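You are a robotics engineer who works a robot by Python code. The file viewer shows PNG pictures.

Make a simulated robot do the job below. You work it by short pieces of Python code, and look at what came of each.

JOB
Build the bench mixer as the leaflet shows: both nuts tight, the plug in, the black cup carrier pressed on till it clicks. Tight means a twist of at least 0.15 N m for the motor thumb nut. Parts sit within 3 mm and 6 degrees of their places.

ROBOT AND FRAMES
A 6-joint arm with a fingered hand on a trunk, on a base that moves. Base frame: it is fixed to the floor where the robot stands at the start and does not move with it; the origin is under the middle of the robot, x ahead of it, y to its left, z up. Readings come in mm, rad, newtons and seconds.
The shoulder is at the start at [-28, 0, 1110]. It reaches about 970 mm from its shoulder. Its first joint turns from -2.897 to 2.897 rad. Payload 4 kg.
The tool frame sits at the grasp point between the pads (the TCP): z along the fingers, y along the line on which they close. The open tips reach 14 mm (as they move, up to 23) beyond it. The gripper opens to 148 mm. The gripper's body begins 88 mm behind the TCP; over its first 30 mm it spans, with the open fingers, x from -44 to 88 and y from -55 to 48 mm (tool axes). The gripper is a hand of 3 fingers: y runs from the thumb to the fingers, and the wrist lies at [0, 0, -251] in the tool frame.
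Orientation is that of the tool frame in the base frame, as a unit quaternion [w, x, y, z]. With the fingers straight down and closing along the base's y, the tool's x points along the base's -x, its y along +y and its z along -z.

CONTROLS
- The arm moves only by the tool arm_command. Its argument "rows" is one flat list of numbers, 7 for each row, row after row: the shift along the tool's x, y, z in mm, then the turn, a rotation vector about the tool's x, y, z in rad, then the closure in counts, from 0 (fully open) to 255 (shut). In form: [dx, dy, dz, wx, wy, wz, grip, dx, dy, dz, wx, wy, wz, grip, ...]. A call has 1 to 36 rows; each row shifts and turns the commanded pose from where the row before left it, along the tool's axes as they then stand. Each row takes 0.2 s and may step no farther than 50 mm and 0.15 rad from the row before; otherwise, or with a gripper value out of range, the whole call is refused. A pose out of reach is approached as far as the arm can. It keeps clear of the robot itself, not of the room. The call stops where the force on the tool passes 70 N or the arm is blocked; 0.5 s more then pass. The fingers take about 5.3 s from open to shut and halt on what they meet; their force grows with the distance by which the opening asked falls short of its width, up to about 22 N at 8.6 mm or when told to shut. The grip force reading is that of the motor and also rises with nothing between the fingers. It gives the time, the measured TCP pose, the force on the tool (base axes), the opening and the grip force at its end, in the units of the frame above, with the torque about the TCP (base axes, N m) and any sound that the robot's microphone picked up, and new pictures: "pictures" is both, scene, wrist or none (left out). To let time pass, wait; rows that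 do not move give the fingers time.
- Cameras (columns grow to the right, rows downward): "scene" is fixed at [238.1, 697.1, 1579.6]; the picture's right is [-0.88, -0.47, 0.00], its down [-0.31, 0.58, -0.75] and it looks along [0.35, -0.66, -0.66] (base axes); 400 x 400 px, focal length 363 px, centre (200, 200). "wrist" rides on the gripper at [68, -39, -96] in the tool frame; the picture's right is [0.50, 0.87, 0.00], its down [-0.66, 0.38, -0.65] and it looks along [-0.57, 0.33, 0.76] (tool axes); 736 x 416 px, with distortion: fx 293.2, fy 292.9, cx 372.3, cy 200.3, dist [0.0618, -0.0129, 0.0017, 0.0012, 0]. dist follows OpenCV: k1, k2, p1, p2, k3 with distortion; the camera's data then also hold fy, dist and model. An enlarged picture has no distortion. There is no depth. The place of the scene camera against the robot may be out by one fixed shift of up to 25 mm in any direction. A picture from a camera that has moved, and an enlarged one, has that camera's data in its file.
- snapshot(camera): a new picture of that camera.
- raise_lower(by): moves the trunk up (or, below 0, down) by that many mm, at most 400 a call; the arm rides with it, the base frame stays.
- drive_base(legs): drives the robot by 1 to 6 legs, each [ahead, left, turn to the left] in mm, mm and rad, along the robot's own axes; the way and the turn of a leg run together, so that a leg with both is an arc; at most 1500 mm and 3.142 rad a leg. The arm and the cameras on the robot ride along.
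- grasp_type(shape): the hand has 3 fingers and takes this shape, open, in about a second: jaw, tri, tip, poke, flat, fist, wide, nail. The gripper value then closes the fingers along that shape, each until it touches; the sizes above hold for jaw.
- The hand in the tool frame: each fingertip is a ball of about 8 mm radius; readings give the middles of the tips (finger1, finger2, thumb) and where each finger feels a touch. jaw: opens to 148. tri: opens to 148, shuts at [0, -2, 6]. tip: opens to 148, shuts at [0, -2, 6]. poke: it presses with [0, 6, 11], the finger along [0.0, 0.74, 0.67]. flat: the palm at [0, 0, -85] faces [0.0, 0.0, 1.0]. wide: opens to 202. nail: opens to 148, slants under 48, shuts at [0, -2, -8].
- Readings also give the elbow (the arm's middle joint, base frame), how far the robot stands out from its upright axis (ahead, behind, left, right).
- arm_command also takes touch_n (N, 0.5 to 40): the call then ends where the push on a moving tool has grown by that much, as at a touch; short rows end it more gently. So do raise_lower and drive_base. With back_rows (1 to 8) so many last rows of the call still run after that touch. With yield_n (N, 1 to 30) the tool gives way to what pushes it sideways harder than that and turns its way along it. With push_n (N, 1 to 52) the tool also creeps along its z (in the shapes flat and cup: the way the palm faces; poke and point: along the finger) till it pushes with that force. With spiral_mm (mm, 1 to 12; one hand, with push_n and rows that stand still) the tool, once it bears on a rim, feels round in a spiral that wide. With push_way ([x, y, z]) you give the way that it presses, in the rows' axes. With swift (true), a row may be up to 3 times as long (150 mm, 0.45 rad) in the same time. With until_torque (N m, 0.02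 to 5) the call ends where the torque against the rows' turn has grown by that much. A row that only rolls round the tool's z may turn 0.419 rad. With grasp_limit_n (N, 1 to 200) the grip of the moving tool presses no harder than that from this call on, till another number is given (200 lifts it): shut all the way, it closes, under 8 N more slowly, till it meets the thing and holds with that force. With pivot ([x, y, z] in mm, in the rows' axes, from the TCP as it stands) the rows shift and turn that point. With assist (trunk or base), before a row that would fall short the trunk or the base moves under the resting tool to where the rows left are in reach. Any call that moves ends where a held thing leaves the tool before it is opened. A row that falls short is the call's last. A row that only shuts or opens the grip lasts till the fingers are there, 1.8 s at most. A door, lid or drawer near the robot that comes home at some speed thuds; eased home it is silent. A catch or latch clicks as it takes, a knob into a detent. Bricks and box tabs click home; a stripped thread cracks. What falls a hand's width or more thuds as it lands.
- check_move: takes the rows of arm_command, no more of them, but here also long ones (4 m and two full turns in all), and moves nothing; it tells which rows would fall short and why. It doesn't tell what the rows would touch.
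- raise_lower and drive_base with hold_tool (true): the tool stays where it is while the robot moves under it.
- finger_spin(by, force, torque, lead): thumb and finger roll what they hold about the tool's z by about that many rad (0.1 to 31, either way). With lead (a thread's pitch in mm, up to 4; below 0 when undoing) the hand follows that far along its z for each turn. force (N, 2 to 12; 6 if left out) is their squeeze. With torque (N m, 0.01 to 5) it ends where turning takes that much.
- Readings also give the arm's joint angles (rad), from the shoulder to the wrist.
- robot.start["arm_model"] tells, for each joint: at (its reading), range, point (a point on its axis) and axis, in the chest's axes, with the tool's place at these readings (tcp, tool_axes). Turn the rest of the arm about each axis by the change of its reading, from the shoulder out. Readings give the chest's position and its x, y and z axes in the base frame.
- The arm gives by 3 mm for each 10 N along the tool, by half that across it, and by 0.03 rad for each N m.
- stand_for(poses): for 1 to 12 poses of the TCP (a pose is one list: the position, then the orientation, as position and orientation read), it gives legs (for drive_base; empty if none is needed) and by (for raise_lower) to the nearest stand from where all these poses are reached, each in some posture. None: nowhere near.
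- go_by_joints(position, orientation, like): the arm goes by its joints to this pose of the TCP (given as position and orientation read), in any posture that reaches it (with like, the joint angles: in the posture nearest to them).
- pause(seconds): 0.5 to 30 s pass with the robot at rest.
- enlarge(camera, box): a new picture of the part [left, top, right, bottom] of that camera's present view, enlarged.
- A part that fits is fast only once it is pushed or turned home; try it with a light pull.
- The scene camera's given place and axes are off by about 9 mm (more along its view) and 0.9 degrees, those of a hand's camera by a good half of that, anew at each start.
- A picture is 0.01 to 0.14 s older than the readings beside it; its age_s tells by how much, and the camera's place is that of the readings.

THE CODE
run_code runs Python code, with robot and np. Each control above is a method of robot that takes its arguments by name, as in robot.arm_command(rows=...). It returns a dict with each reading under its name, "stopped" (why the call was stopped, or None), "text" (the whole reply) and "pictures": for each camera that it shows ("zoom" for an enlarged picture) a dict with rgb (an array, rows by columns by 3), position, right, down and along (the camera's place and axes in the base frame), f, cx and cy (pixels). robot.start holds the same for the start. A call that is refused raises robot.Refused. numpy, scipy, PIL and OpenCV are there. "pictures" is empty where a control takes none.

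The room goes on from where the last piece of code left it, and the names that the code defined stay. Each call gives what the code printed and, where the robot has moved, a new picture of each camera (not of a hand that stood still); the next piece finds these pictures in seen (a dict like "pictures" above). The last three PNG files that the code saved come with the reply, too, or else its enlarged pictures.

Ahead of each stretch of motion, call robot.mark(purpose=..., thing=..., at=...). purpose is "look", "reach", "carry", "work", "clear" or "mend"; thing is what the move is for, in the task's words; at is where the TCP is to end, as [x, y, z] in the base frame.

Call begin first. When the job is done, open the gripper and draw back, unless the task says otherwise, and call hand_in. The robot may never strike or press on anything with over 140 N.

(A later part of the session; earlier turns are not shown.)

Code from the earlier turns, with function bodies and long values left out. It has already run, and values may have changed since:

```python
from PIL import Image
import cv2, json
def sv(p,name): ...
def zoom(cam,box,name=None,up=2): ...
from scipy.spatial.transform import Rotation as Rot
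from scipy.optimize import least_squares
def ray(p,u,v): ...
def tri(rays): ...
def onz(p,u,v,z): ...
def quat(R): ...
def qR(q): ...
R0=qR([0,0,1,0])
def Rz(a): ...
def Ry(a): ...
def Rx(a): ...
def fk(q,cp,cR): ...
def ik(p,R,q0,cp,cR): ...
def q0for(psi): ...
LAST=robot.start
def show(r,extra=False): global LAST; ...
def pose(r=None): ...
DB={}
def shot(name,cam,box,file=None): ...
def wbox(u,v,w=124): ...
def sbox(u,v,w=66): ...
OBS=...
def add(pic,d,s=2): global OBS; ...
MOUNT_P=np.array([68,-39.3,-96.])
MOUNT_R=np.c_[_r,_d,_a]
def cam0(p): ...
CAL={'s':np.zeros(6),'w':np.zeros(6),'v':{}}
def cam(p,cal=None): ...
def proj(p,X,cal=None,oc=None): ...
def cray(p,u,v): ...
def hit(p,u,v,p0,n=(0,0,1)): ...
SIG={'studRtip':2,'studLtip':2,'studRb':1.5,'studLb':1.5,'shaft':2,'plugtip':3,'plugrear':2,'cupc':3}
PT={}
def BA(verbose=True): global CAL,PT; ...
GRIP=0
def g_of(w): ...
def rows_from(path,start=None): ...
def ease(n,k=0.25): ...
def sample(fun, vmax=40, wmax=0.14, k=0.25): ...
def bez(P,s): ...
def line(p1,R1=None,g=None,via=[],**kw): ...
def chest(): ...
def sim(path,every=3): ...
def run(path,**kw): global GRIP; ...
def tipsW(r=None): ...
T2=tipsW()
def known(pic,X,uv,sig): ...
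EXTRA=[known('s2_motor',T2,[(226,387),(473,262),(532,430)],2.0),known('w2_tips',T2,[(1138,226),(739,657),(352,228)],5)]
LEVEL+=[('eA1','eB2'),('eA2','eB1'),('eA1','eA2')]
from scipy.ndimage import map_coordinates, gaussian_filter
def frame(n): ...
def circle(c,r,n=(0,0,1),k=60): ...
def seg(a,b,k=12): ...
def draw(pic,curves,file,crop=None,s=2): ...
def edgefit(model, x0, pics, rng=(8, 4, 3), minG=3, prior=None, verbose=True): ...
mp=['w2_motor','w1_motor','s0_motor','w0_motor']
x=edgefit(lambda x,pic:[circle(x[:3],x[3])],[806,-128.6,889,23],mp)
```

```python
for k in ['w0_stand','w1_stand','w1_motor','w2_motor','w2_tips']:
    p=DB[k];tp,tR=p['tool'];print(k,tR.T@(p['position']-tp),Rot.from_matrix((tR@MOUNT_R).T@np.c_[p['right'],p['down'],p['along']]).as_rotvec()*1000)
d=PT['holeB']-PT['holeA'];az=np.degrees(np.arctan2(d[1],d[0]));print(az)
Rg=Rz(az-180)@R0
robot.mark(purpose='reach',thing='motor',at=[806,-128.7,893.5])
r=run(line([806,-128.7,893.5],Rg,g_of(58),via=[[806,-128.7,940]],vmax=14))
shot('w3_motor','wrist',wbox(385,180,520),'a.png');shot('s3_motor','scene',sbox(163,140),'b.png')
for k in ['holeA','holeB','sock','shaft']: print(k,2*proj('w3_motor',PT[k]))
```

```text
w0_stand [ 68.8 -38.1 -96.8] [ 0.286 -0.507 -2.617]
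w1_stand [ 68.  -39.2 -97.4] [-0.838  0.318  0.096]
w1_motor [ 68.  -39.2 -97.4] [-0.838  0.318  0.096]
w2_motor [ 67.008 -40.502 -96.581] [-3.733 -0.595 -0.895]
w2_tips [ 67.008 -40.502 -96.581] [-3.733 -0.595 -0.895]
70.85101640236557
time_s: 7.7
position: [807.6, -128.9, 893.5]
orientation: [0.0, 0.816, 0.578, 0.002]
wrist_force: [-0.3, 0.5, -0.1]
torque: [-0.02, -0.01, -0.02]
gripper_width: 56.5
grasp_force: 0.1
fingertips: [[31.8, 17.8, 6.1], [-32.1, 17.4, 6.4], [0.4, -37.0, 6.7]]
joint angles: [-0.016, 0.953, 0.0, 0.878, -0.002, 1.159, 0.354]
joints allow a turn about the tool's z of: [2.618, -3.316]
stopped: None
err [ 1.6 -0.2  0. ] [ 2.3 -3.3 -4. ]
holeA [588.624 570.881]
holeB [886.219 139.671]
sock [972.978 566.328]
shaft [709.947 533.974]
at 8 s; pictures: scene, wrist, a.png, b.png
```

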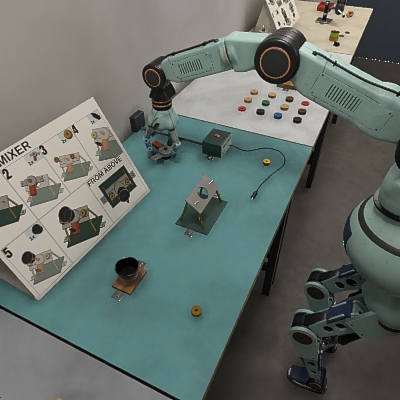

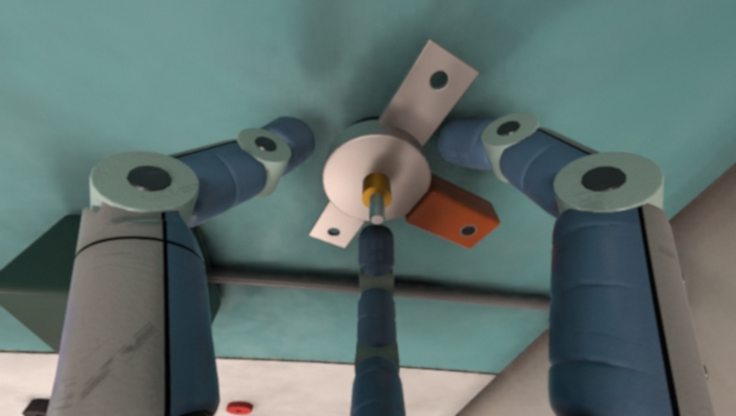

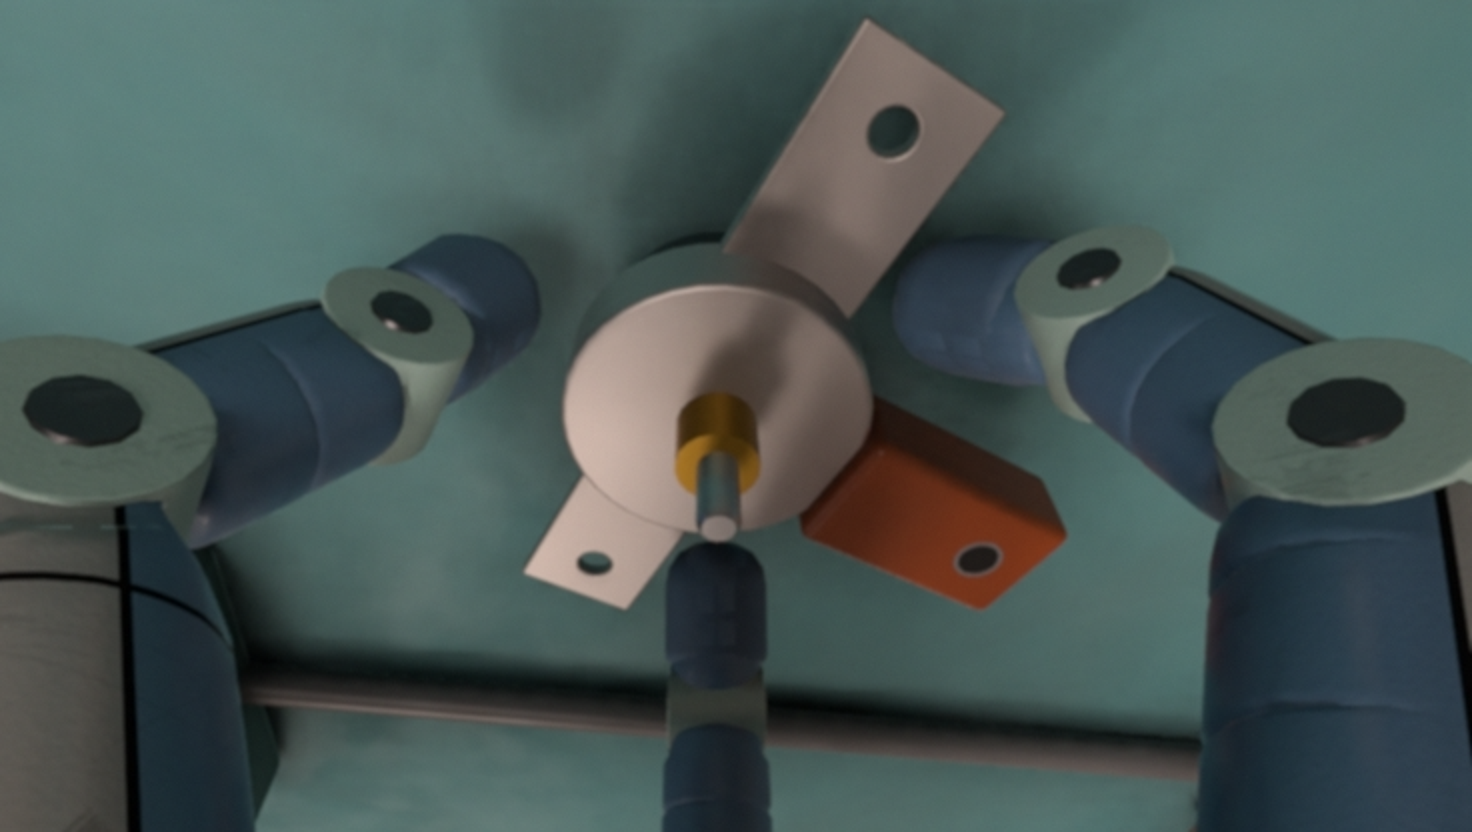

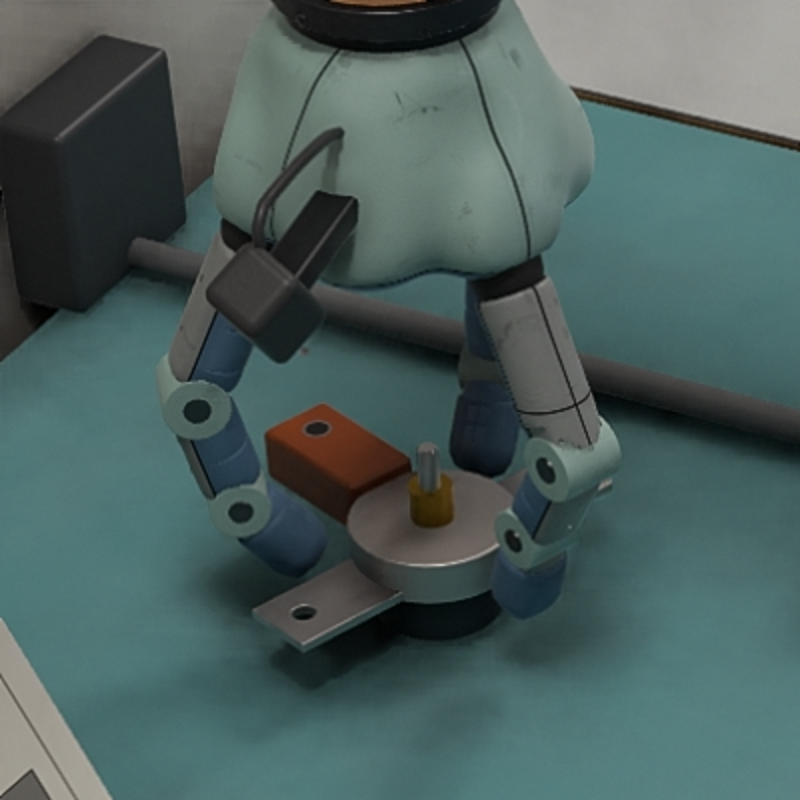

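```python
add('w3_motor',{'holeA':(594,563),'holeB':(893,133),'sock':(978,559),'shaft':(718,526),'eA1':(523,572),'eA2':(626,610),'eB1':(867,18),'eB2':(1006,113),'bush':(717,465)})
import inspect
T3=tipsW()
print(2*proj('s3_motor',T3),2*proj('w3_motor',T3))
VS={'w0':1.0}
def BA(verbose=True):
    global CAL,PT
    from collections import Counter
    cnt=Counter(o[1] for o in OBS);obs=[o for o in OBS if cnt[o[1]]>=2]
    names=sorted({o[1] for o in obs});views=sorted({DB[o[0]]['view'] for o in obs}-{'s'})
    X0=[tri([cray(o[0],o[2],o[3]) for o in obs if o[1]==n])[0] for n in names]
    def unpack(x):
        cal={'s':x[:6],'w':x[6:12],'v':{v:x[12+6*i:18+6*i] for i,v in enumerate(views)}}
        X=x[12+6*len(views):].reshape(-1,3);return cal,dict(zip(names,X))
    pics={o[0] for o in obs}
    def f(x):
        cal,X=unpack(x);res=[]
        oc={k:cam(DB[k],cal) for k in pics}
        for pic,n,u,v in obs: res+=list((proj(DB[pic],X[n],oc=oc[pic])-[u,v])/SIG.get(n,0.5))
        res+=list(x[:3]/18)+list(x[3:6]/0.013)+list(x[6:9]/4)+list(x[9:12]/0.008)
        for v in views: res+=list(cal['v'][v][:3]/VS.get(v,0.5))+list(cal['v'][v][3:]/0.002)
        for a,b in LEVEL:
            if a in X and b in X: res.append((X[a][2]-X[b][2])/0.15)
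        for e in EXTRA: res+=list(np.atleast_1d(e(cal,X)))
        return np.array(res)
    x0=np.r_[CAL['s'],CAL['w'],np.concatenate([CAL['v'].get(v,np.zeros(6)) for v in views]),np.ravel(X0)]
    s=least_squares(f,x0,x_scale='jac',loss='soft_l1',f_scale=2.0);CAL,PT=unpack(s.x)
    sd=np.sqrt(np.diag(np.linalg.inv(s.jac.T@s.jac)));csd,psd=unpack(sd)
    print('cost',s.cost,'n',len(s.fun)-len(s.x));print('scene',CAL['s'],csd['s']);print('wrist',CAL['w'][:3],CAL['w'][3:]*1000,csd['w'][:3],csd['w'][3:]*1000)
    if verbose:
        for v in views: print(v,CAL['v'][v][:3],CAL['v'][v][3:]*1000)
        for n in names: print(n,PT[n].round(1),psd[n].round(1))
    for i,o in enumerate(obs):
        e=s.fun[2*i:2*i+2]
        if np.abs(e).max()>2.5: print('  big',o,e)
def tcam(cal=None):
    x=(cal or CAL)['w'];return MOUNT_P+MOUNT_R@x[:3],MOUNT_R@Rot.from_rotvec(x[3:]).as_matrix()
def knownT(pic,X,uv,sig):
    X=np.array(X);uv=np.array(uv)/2
    return lambda cal,_:((proj(pic,X,oc=tcam(cal))-uv)/sig).ravel()
def tips_r(r_,z=6): return np.array([[r_*.866,r_*.5,z],[-r_*.866,r_*.5,z],[0,-r_,z]])
EXTRA=[known('s2_motor',T2,[(226,387),(473,262),(532,430)],2.5),known('s3_motor',T3,[(293,543),(483,443),(528,583)],2.5),
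 knownT('w2_tips',tips_r(46.3),[(1138,226),(739,657),(352,228)],6),knownT('w3_motor',tips_r(36.7),[(962,305),(716,590),(470,303)],6)]
BA()
for k in ['w3_motor']:
    p=DB[k];tp,tR=p['tool'];print(k,tR.T@(p['position']-tp),Rot.from_matrix((tR@MOUNT_R).T@np.c_[p['right'],p['down'],p['along']]).as_rotvec()*1000)
def toolfromcam(o,C):
    mo,mC=tcam();R=C@mC.T;return o-R@mo,R
tp,tR=toolfromcam(*cam(DB['w3_motor']));print(tp,Rot.from_matrix(tR@Rg.T).as_rotvec()*1000)
for k in ['holeA','holeB','sock','shaft']: print(k,tR.T@(PT[k]-tp))
def ball(pic,c,r):
    o,_=cam(DB[pic]);return circle(c,r,c-o)
Tt=tp+tips_r(36.7)@tR.T
draw('w3_motor',[ball('w3_motor',c,8) for c in Tt],'a.png');draw('s3_motor',[ball('s3_motor',c,8) for c in Tt]+[circle(PT['holeB'],3.2),circle(PT['sock'],3)],'b.png')
```

```text
[[294.159 539.533]
 [479.717 448.341]
 [517.285 580.733]] [[952.438 316.116]
 [712.774 590.073]
 [485.539 314.889]]
cost 47.89929477363802 n 138
scene [-11.496   2.805  23.51   -0.021   0.004   0.012] [3.551 1.944 2.886 0.002 0.003 0.002]
wrist [-1.483  1.75   3.37 ] [10.172 -2.292  4.605] [0.696 0.565 1.156] [1.912 2.472 2.709]
w0 [0.211 0.239 0.385] [-0.942  1.275 -1.201]
w1 [-0.118 -0.25  -0.625] [-0.355 -0.889  0.024]
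w2 [0.44  0.313 0.165] [ 0.989 -1.449  0.183]
w3 [-0.283 -0.181  0.42 ] [-0.89   0.247  0.666]
boltL [576.3 134.9 864.1] [1.3 0.9 0.9]
boltR [581.2 -29.9 864.2] [0.9 0.6 0.9]
bush [ 806.5 -128.6  898.5] [0.7 0.8 1. ]
cboltL [629.1 371.8 863.7] [2.  1.4 0.9]
cboltR [631.8 277.4 863.8] [1.7 1.2 0.9]
cupc [630.3 325.3 910.6] [2.1 1.5 1.3]
eA1 [ 778.6 -175.9  879.7] [0.5 0.6 0.8]
eA2 [ 799.  -183.   879.7] [0.5 0.7 0.8]
eB1 [814.  -74.2 879.4] [0.7 0.8 0.8]
eB2 [834.4 -81.3 879.7] [0.7 0.8 0.8]
holeA [ 791.7 -171.2  880. ] [0.5 0.6 0.8]
holeB [821.2 -86.  880. ] [0.7 0.8 0.8]
nut1 [ 499.1 -238.   873.2] [0.6 0.6 1. ]
nut2 [453.5 331.1 873.3] [2.  1.4 1. ]
plateBL [556.5 109.9 918.9] [1.3 0.9 0.9]
plateBR [560.   -5.9 918.9] [1.  0.7 0.9]
plateTL [598.3 111.5 948.9] [1.3 0.9 0.9]
plateTR [601.4  -4.5 948.9] [0.9 0.6 0.9]
plugrear [478.2 -98.6 866.1] [0.9 0.8 1.3]
plugtip [478.3 -53.8 864.9] [1.1 1.1 1.5]
shaft [ 806.4 -128.9  910.3] [0.7 0.8 0.9]
sock [ 853.1 -144.9  893.3] [0.6 0.8 0.9]
studLb [577.8  98.1 934. ] [1.3 1.  1. ]
studLtip [568.4  97.5 946.7] [1.4 1.1 1.1]
studRb [580.5   7.7 933.5] [1.1 0.8 1. ]
studRtip [571.4   7.4 946.4] [1.2 0.9 1.1]
w3_motor [ 68.638 -41.511 -96.173] [1.258 1.602 0.372]
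[ 806.494 -128.41   894.017] [ 2.182 -3.611 -2.938]
holeA [-45.305   0.143  13.852]
holeB [44.811 -0.142 14.113]
sock [-0.125 49.403  0.869]
shaft [ -0.442   0.121 -16.291]
at 8 s; pictures: a.png, b.png
```

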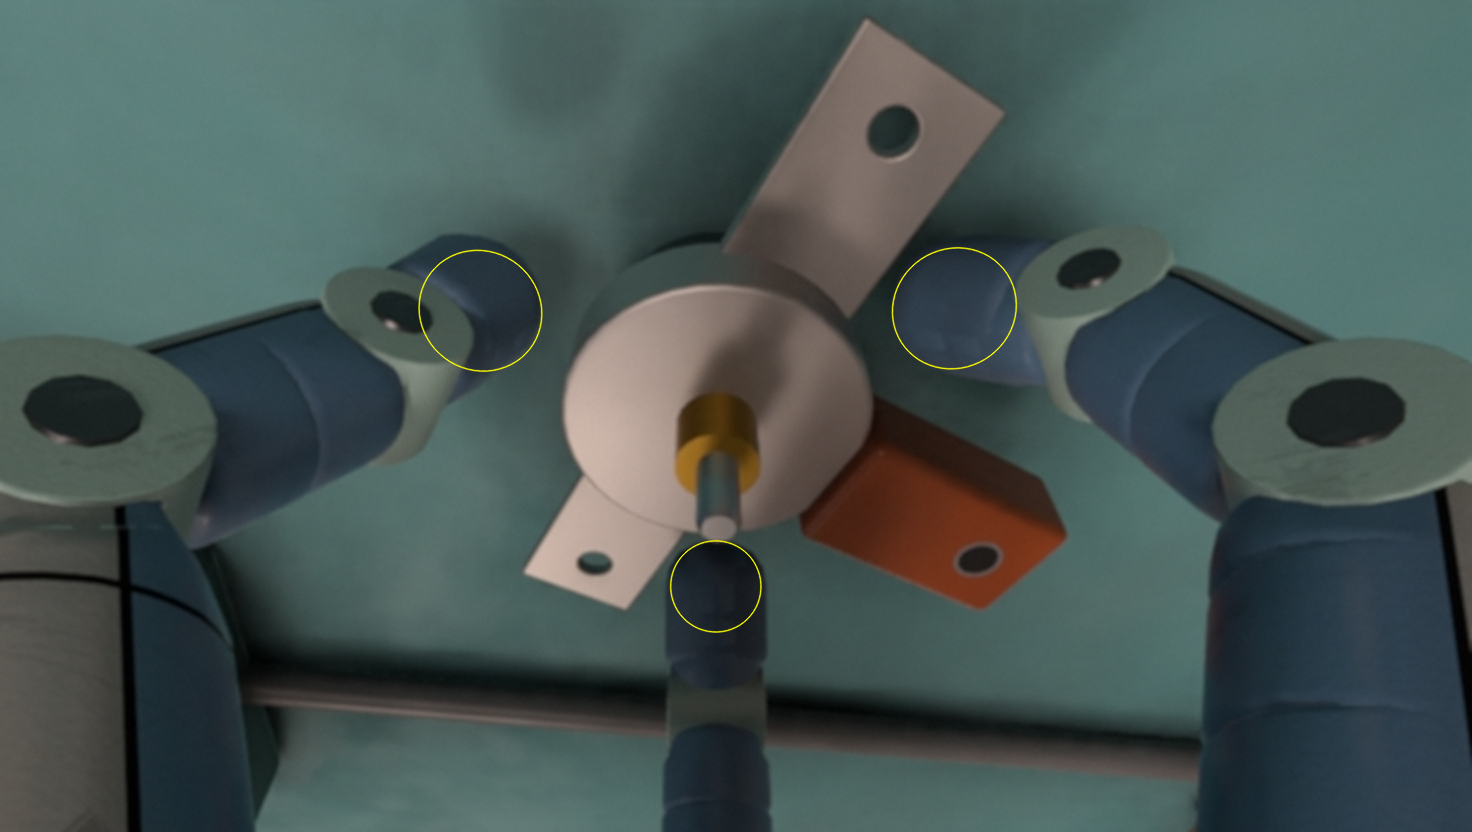

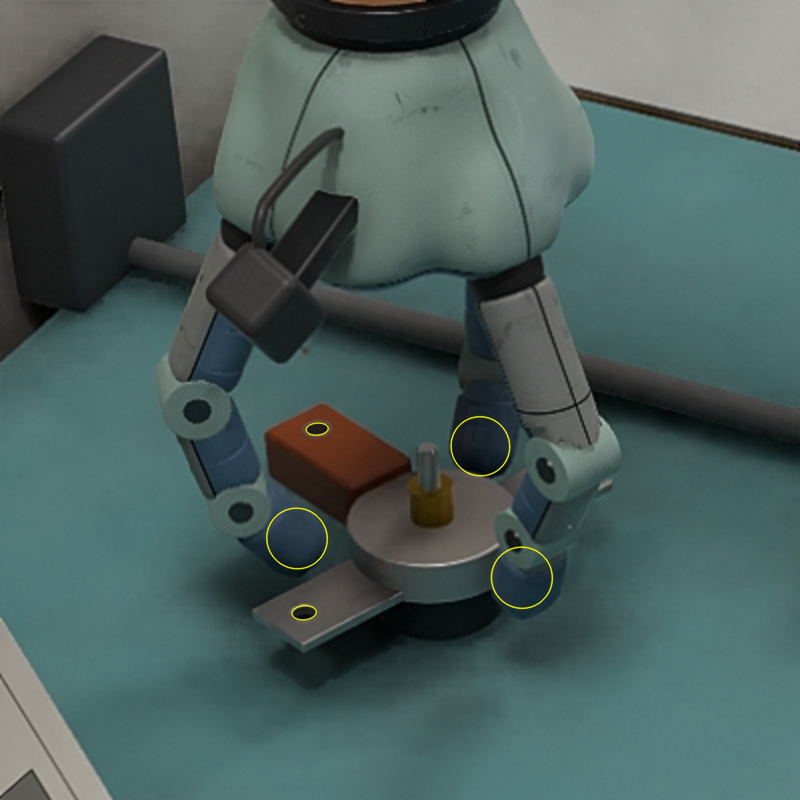

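```python
robot.mark(purpose='reach',thing='motor',at=[806.4,-128.6,892.3])
g=GRIP
r=show(robot.arm_command(rows=[0,0,1.7,0,0,0,g, 0,0,0,0,0,0,255, 0,0,0,0,0,0,255],grasp_limit_n=16));GRIP=255
shot('w4_motor','wrist',wbox(385,180,520),'a.png');shot('s4_motor','scene',sbox(163,140),'b.png')
```

```text
time_s: 9.4
position: [807.2, -129.2, 893.0]
orientation: [0.0, 0.816, 0.578, 0.002]
wrist_force: [-0.2, -0.7, 0.5]
mean force: [-0.29, -0.06, 0.33]
torque: [0.01, 0.0, -0.03]
gripper_width: 39.5
grasp_force: 15.8
fingertips: [[24.2, 15.9, 6.7], [-23.0, 15.0, 5.5], [0.0, -27.0, 5.7]]
touch: [[20.8, 12.1, 9.6], [-20.8, 11.5, 8.5], [1.3, -21.8, 6.3]]
joint angles: [-0.016, 0.955, 0.0, 0.88, -0.002, 1.157, 0.354]
joints allow a turn about the tool's z of: [2.618, -3.316]
stopped: None
at 9 s; pictures: scene, wrist, a.png, b.png
```

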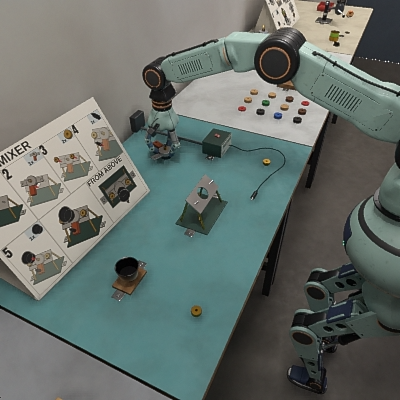

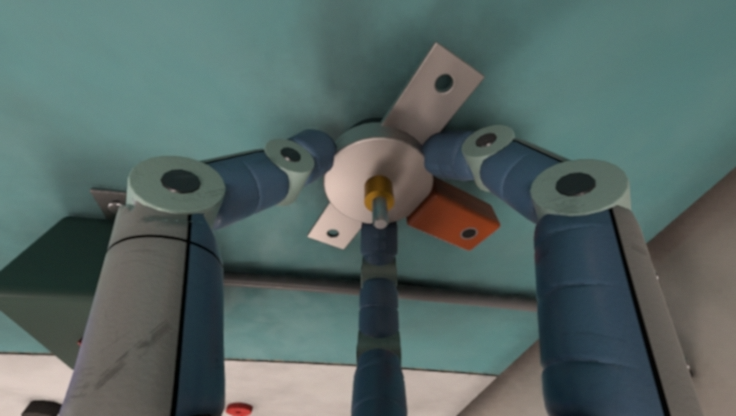

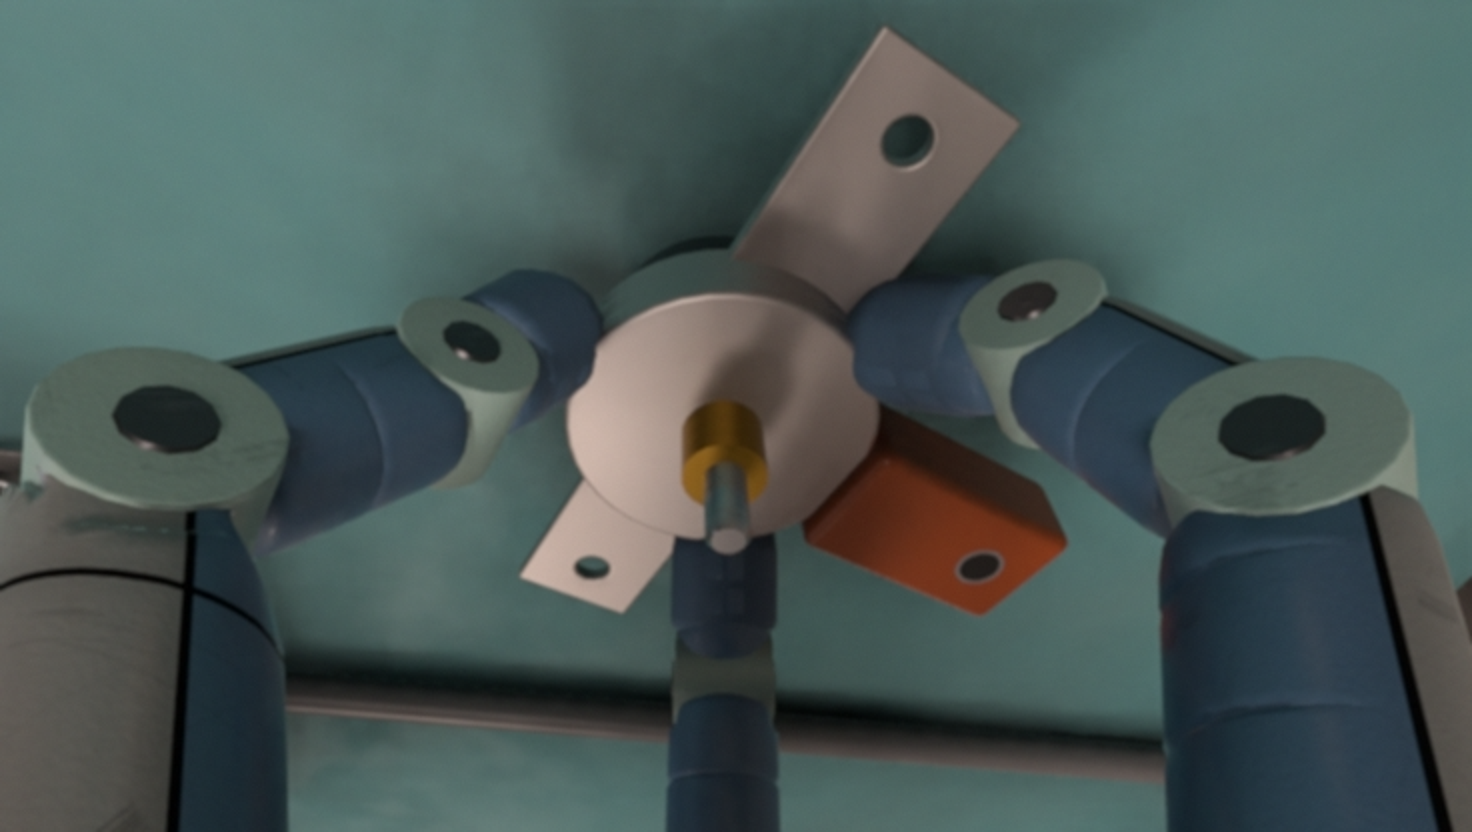

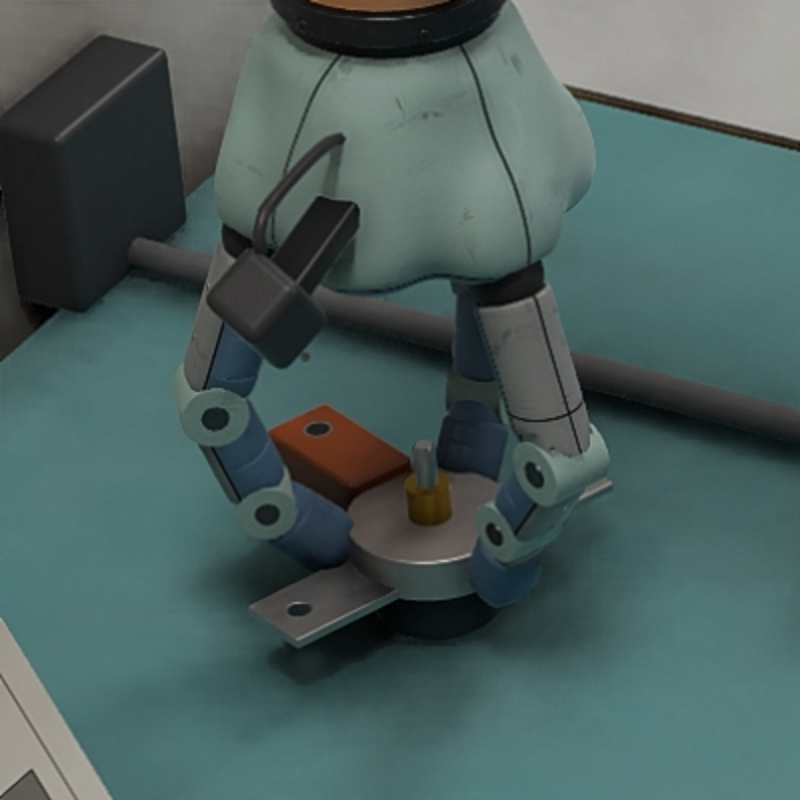

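```python
def standframe():
    C=np.array([PT[k] for k in['plateTR','plateTL','plateBL','plateBR']]);c=C.mean(0)
    v=(C[1]+C[2]-C[0]-C[3]);v[2]=0;v/=np.linalg.norm(v)
    u=(C[2]+C[3]-C[0]-C[1]);u-=v*(u@v);u/=np.linalg.norm(u)
    n=np.cross(v,u);return c,u,v,n
Sc,Su,Sv,Sn=standframe();print(Sc,Su,Sv,Sn,np.degrees(np.arccos(Sn[2])),np.degrees(np.arctan2(-Sv[0],Sv[1])))
def RS(psi,f=1.0):
    tilt=np.arccos(Sn[2]);yaw=np.degrees(np.arctan2(-Sv[0],Sv[1]))
    return Rot.from_rotvec(-Sv*tilt*f).as_matrix()@Rz(psi+yaw)@R0
print(RS(90))
def ss(s,a,b):
    t=np.clip((s-a)/(b-a),0,1);return t*t*(3-2*t)
def ramp(s,a,b): return float(np.clip((s-a)/(b-a),0,1))
SYAW=np.degrees(np.arctan2(-Sv[0],Sv[1]))
def carry(P,psi0,psi1,f0,f1,g=None,ya=(0.06,0.92),ta=(0.2,0.9),Rend=None,**kw):
    p0,Ra=pose();e0=Rot.from_matrix(RS(psi0,f0).T@Ra).as_rotvec()
    e1=np.zeros(3) if Rend is None else Rot.from_matrix(RS(psi1,f1).T@Rend).as_rotvec()
    def fun(s):
        a=ss(s,*ya);b=ss(s,*ta)
        R=RS(psi0+(psi1-psi0)*a,f0+(f1-f0)*b)@Rot.from_rotvec(e0*(1-a)+e1*a).as_matrix()
        gg=GRIP if g is None else (g(s) if callable(g) else g)
        return bez([p0]+list(P),s),R,gg
    return sample(fun,**kw)
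p0,_=pose()
pre=Sc+52*Sn
path=carry([p0+[0,0,150],pre+110*Sn,pre],-109.3-SYAW,90,0,1,vmax=30,wmax=0.147,k=0.12)
print(len(path));sim(path,2);print(robot.check_move(rows=rows_from(path))['text'])
```

```text
[579.054  52.742 933.914] [-0.811 -0.023 -0.584] [-0.029  1.     0.   ] [-0.584 -0.017  0.811] 35.75961129072359 1.635449811508754
[[ 0.029 -0.811  0.584]
 [-1.    -0.023  0.017]
 [-0.    -0.584 -0.811]]
30
0 [ 807. -129.  901.] [-0.01  0.94  0.    0.87  0.    1.17  0.35] 0.0 0.83 0.02
2 [ 795. -123.  940.] [-0.03  0.86  0.    0.94 -0.    1.2   0.32] 0.0 0.81 0.06
4 [ 768. -107.  974.] [-0.05  0.73  0.    1.09 -0.01  1.17  0.07] 0.0 0.83 0.13
6 [744. -93. 991.] [-0.08  0.62  0.    1.24 -0.01  1.1  -0.19] 0.0 0.9 0.13
8 [ 722.  -80. 1003.] [-0.1   0.52  0.    1.39 -0.02  1.02 -0.44] 0.0 0.99 0.12
10 [ 701.  -68. 1012.] [-0.13  0.43  0.    1.52 -0.04  0.92 -0.68] 0.0 1.04 0.12
12 [ 680.  -56. 1018.] [-0.17  0.35  0.    1.65 -0.06  0.83 -0.91] 0.0 0.91 0.11
14 [ 660.  -43. 1023.] [-0.21  0.28  0.    1.77 -0.1   0.73 -1.12] 0.0 0.79 0.1
16 [ 640.  -31. 1026.] [-0.25  0.21  0.    1.88 -0.16  0.63 -1.31] 0.0 0.68 0.09
18 [ 621.  -18. 1028.] [-0.3   0.14  0.    1.99 -0.25  0.54 -1.46] 0.0 0.57 0.07
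20 [ 602.   -6. 1029.] [-0.36  0.09  0.    2.09 -0.4   0.46 -1.55] 0.0 0.47 0.08
22 [ 583.    7. 1027.] [-0.42  0.05  0.    2.19 -0.64  0.39 -1.55] 0.0 0.38 0.13
24 [ 564.   21. 1023.] [-0.5   0.03  0.    2.28 -0.97  0.36 -1.44] 0.0 0.29 0.18
26 [ 546.   37. 1012.] [-0.58  0.03  0.    2.36 -1.35  0.38 -1.27] 0.0 0.21 0.19
28 [544.  51. 983.] [-0.62  0.12  0.    2.37 -1.63  0.4  -1.06] 0.0 0.19 0.11
29 [549.  52. 976.] [-0.61  0.14  0.    2.37 -1.68  0.4  -1.01] 0.0 0.2 0.05
every row is in reach
fingertips at the last pose, as now bent (base frame): [[539.0, 28.0, 961.0], [538.0, 75.0, 961.0], [573.0, 53.0, 986.0]]
at 9 s; pictures: scene, wrist
```

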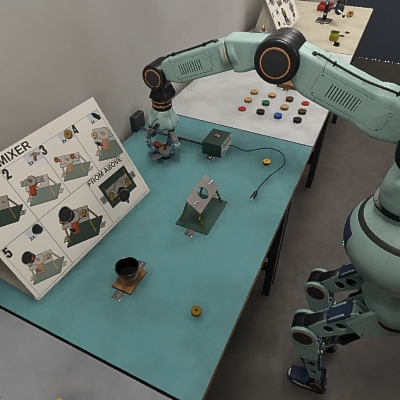

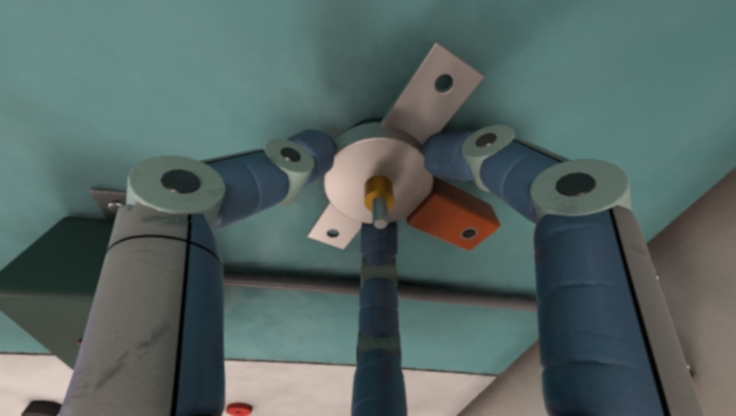

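```python
robot.mark(purpose='carry',thing='motor',at=list(map(float,Sc+15.5*Sn)))
r=run(path)
shot('w5_motor','wrist',wbox(385,150,520),'a.png');shot('s5_motor','scene',sbox(205,188),'b.png')
```

```text
time_s: 11.7
position: [714.3, -75.2, 1003.9]
orientation: [0.035, 0.454, 0.89, 0.02]
wrist_force: [-0.9, 0.6, -0.1]
torque: [0.03, -0.01, -0.02]
gripper_width: 12.1
grasp_force: 0.0
fingertips: [[12.8, 7.3, 5.4], [-12.1, 7.1, 5.8], [0.7, -15.7, 5.8]]
joint angles: [-0.112, 0.499, 0.0, 1.429, -0.026, 0.986, -0.504]
joints allow a turn about the tool's z of: [3.491, -2.443]
stopped in row 10: the held thing left the tool; the commanded pose is now the measured one
stopped: stopped in row 10: the held thing left the tool; the commanded pose is now the measured one
err [ 165.6 -127.1   27.8] [  876.6   238.8 -2399.6]
at 12 s; pictures: scene, wrist, a.png, b.png
```

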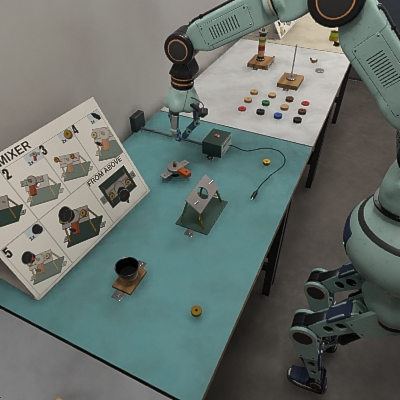

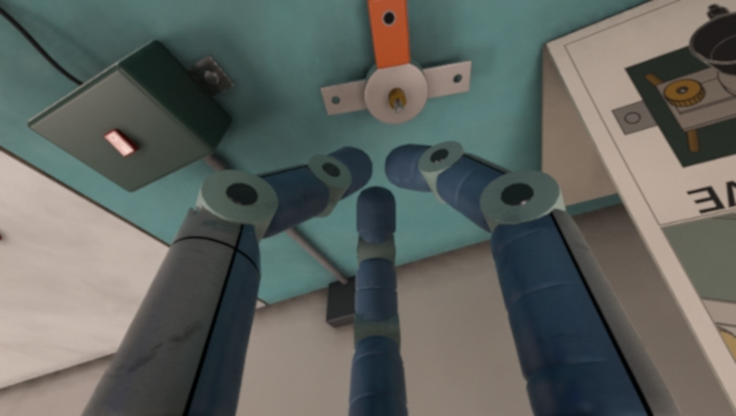

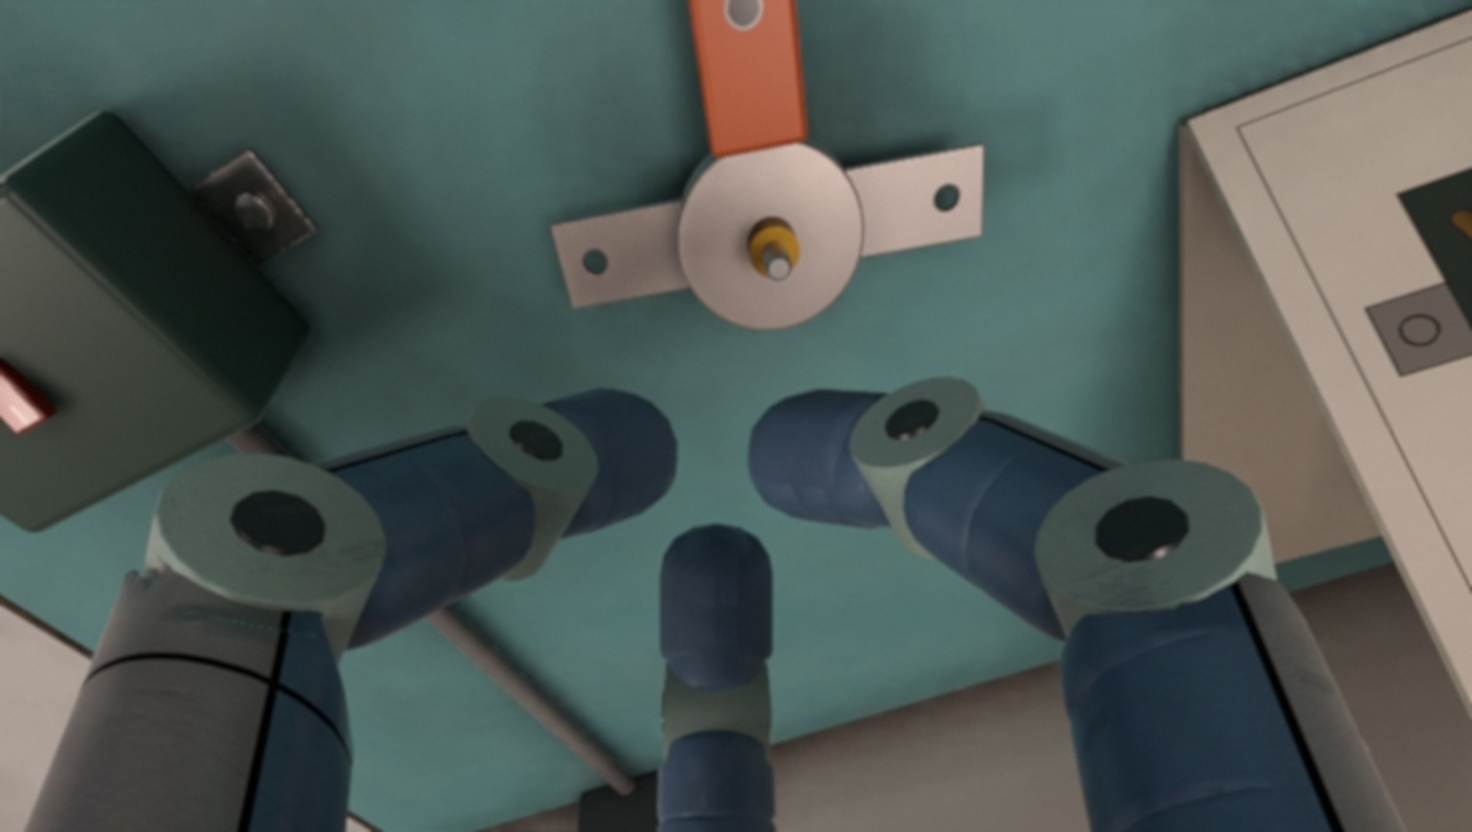

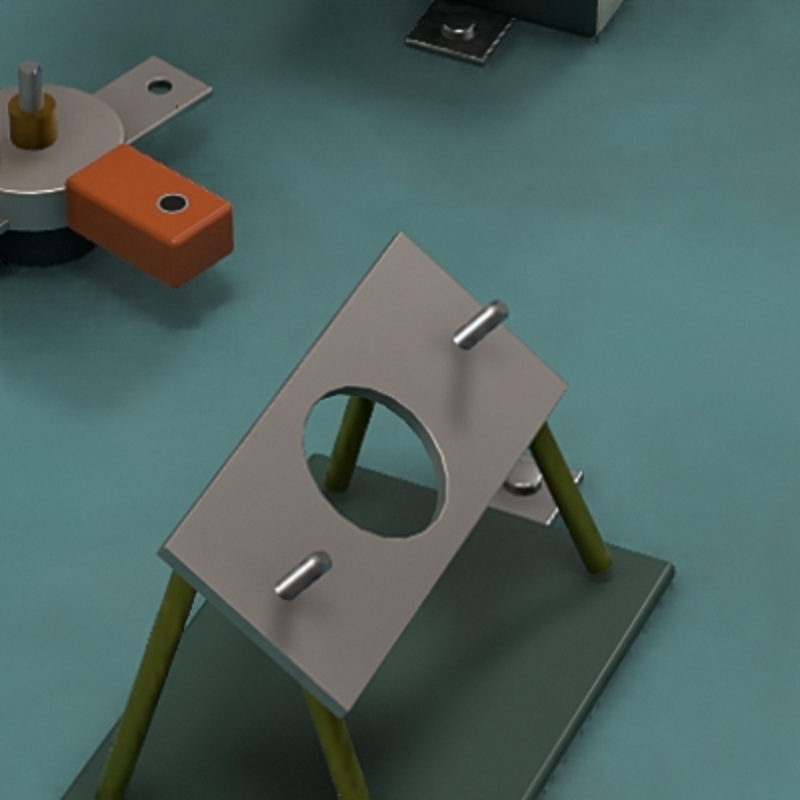

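```python
shot('w5_m2','wrist',wbox(395,70,260),'a.png');shot('s5_m2','scene',sbox(178,168),'b.png')
# motor model in its own frame (x to holeB, y to the box, z down; origin mid of the holes at the ears' top)
mc=(PT['holeA']+PT['holeB'])/2;mx=PT['holeB']-PT['holeA'];mx[2]=0;mx/=np.linalg.norm(mx);mz=np.array([0,0,-1.]);MR=np.c_[mx,np.cross(mz,mx),mz]
MM={k:MR.T@(PT[k]-mc) for k in ['holeA','holeB','sock','shaft','eA1','eA2','eB1','eB2','bush']}
for k in MM: print(k,MM[k])
```

```text
holeA [-45.059  -0.      0.015]
holeB [45.059 -0.    -0.015]
sock [ -0.076  49.368 -13.248]
shaft [ -0.294   0.038 -30.273]
eA1 [-53.812 -10.768   0.363]
eA2 [-53.851  10.816   0.384]
eB1 [ 53.893 -10.726   0.646]
eB2 [53.851 10.833  0.314]
bush [  0.019   0.085 -18.493]
at 12 s; pictures: a.png, b.png
```

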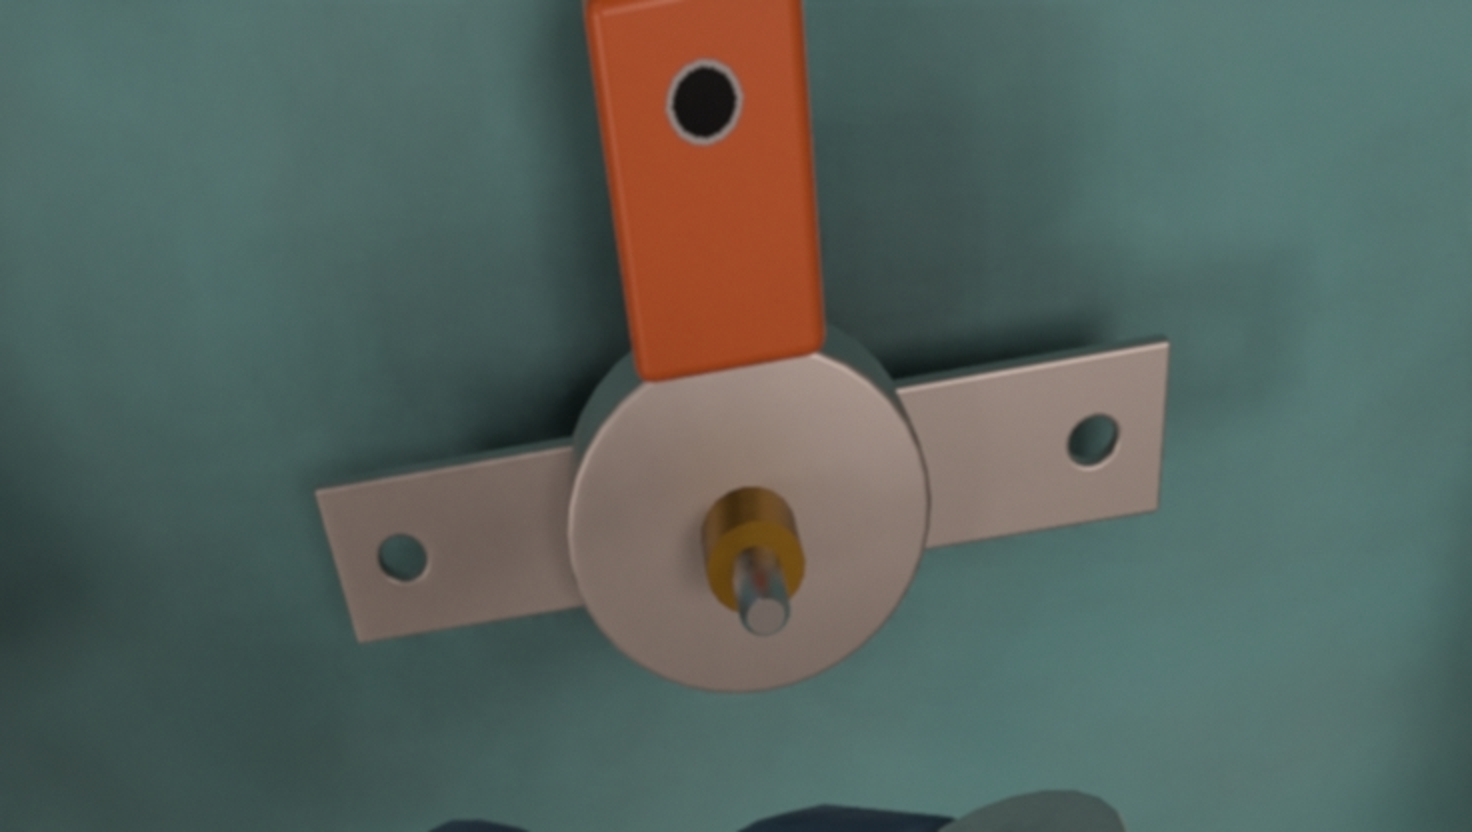

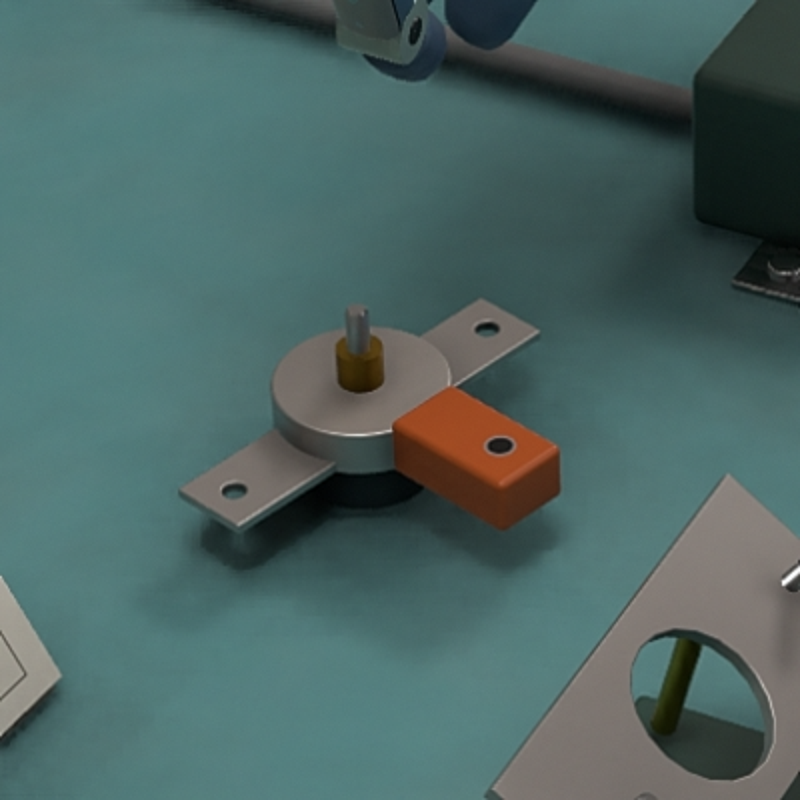

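```python
def fitpose(model,obs,p0,R0_,tool=False,verbose=True):
    # obs: {pic:{name:(u,v)}} in 2x pixels
    def f(x):
        R=Rot.from_rotvec(x[3:]).as_matrix()@R0_;res=[]
        for pic,d in obs.items():
            oc=tcam() if tool else None
            for k,uv in d.items(): res+=list((proj(pic,x[:3]+R@model[k],oc=oc)-np.array(uv)/2)/SIG.get(k,0.5))
        return np.array(res)
    s=least_squares(f,np.r_[p0,0,0,0],x_scale='jac',loss='soft_l1')
    if verbose: print('res',s.fun.round(1))
    return s.x[:3],Rot.from_rotvec(s.x[3:]).as_matrix()@R0_
ow={'w5_m2':{'holeB':(403,558),'holeA':(1093,441),'sock':(704,102),'shaft':(765,613),'eB2':(315,491),'eB1':(359,642),'eA2':(1170,341),'eA1':(1158,510),'bush':(755,570)}}
os_={'s5_m2':{'holeB':(487,328),'holeA':(233,490),'sock':(499,445),'shaft':(357,312),'eB2':(541,332),'eB1':(483,297),'eA2':(237,527),'eA1':(178,490)}}
for o in (ow,os_,{**ow,**os_}):
    m2,MR2=fitpose(MM,o,[700,-70,880],Rz(180)@MR);print(m2,MR2[:,2],np.degrees(np.arctan2(MR2[1,1],MR2[0,1])))
print('leaflet corner',hit('w5_motor',1185/2,122/2,861),'psu',hit('w5_motor',107/2,112/2,860),hit('w5_motor',310/2,328/2,860))
```

```text
res [-0.3  1.6  1.   0.6 -0.1 -0.3  0.6  0.7 -0.  -0.1  0.4 -1.1 -0.2  0.2 -0.5 -0.6  0.  -0.4]
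[734.315 -62.955 880.734] [-0.008  0.008 -1.   ] 164.95487971398788
res [ 0.6 -0.2  0.1  0.3 -0.   0.6 -0.7 -0.2  0.2 -1.9 -0.7  1.6 -0.  -0.7 -0.1 -0. ]
[735.346 -64.629 880.029] [-0.013 -0.005 -1.   ] 164.35489366474476
res [-1.1  2.3  1.6  1.   1.  -0.3  0.8  1.  -1.   0.6 -0.6 -0.2  0.5  0.5 -0.2 -0.2  0.2 -0.2  0.2  1.8  1.2  0.9  2.3  0.6 -0.4 -0.1 -0.1  0.1 -1.6  3.9  1.6
 -0.4  0.8  0.6]
[734.174 -62.932 881.2  ] [-0.011  0.006 -1.   ] 164.88044662361378
leaflet corner [759.745  45.629 861.   ] psu [ 642.217 -202.619  860.   ] [ 709.643 -199.535  860.   ]
at 12 s; pictures: none, as the robot has not moved
```

```python
def rpose(r=None):
    r=r or LAST
    return np.array(r['position'],float),qR(r['orientation'])
EST=None
def pose(r=None):
    if r is not None or EST is None: return rpose(r)
    return EST[0].copy(),EST[1].copy()
def blend(a,b,k): return a[0]+k*(b[0]-a[0]),a[1]@Rot.from_rotvec(k*Rot.from_matrix(a[1].T@b[1]).as_rotvec()).as_matrix()
def run(path,k=0.4,**kw):
    global GRIP,EST
    r=robot.arm_command(rows=rows_from(path),**kw);GRIP=path[-1][2];show(r)
    p,R=rpose();print('err',(p-path[-1][0]).round(1),(Rot.from_matrix(R@path[-1][1].T).as_rotvec()*1000).round(1))
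    if r['stopped'] or 'push_n' in kw or 'yield_n' in kw: EST=(p,R)
    else: EST=blend(path[-1][:2],(p,R),k)
    return r
EST=toolfromcam(*cam(DB['w5_m2']))
m2=np.array([734.8,-63.6,880.]);by=np.array([np.cos(np.radians(164.7)),np.sin(np.radians(164.7)),0])
tgt=m2+1.5*by+[0,0,4.5]
path=carry([tgt+[0,0,90],tgt+[0,0,50],tgt],-54-SYAW,74.7-SYAW,0,0,g=g_of(76),ya=(0,0.62),vmax=14,wmax=0.147,k=0.15)
print(len(path));sim(path,3);print(robot.check_move(rows=rows_from(path))['text'])
robot.mark(purpose='mend',thing='motor',at=list(map(float,tgt)))
r=run(path)
shot('w6_motor','wrist',wbox(385,180,520),'a.png');shot('s6_motor','scene',sbox(178,160),'b.png')
```

```text
22
0 [ 717.  -74. 1000.] [-0.12  0.51  0.    1.43 -0.02  0.99 -0.52] 0.0 1.02 0.02
3 [722. -71. 989.] [-0.11  0.55  0.    1.39  0.01  1.   -0.91] 0.0 1.01 0.15
6 [726. -68. 979.] [-0.11  0.58  0.    1.35  0.02  1.03 -1.36] 0.0 0.98 0.15
9 [728. -67. 971.] [-0.11  0.62  0.    1.32  0.02  1.05 -1.79] 0.0 0.95 0.14
12 [730. -66. 961.] [-0.12  0.64  0.    1.3   0.    1.06 -2.21] 0.0 0.8 0.14
15 [731. -64. 948.] [-0.13  0.66  0.    1.3  -0.02  1.04 -2.62] 0.0 0.38 0.14
18 [733. -63. 910.] [-0.13  0.72  0.    1.31 -0.02  0.97 -2.74] 0.0 0.27 0.02
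21 [733. -63. 884.] [-0.13  0.76  0.    1.32 -0.02  0.92 -2.74] 0.0 0.27 0.01
every row is in reach
fingertips at the last pose, as now bent (base frame): [[726.0, -73.0, 878.0], [731.0, -53.0, 878.0], [744.0, -67.0, 878.0]]
time_s: 16.7
position: [733.3, -64.2, 884.8]
orientation: [0.0, -0.607, 0.795, -0.001]
wrist_force: [-0.1, 0.5, 0.2]
torque: [-0.01, 0.01, -0.04]
gripper_width: 76.3
grasp_force: 0.0
fingertips: [[39.9, 23.4, 5.9], [-40.0, 23.2, 5.4], [0.1, -46.5, 5.9]]
joint angles: [-0.124, 0.759, 0.0, 1.311, -0.024, 0.929, -2.737]
joints allow a turn about the tool's z of: [5.76, -0.175]
stopped: None
err [-0.1 -1.   0.3] [-1.6 -1.2  0.4]
at 17 s; pictures: scene, wrist, a.png, b.png
```

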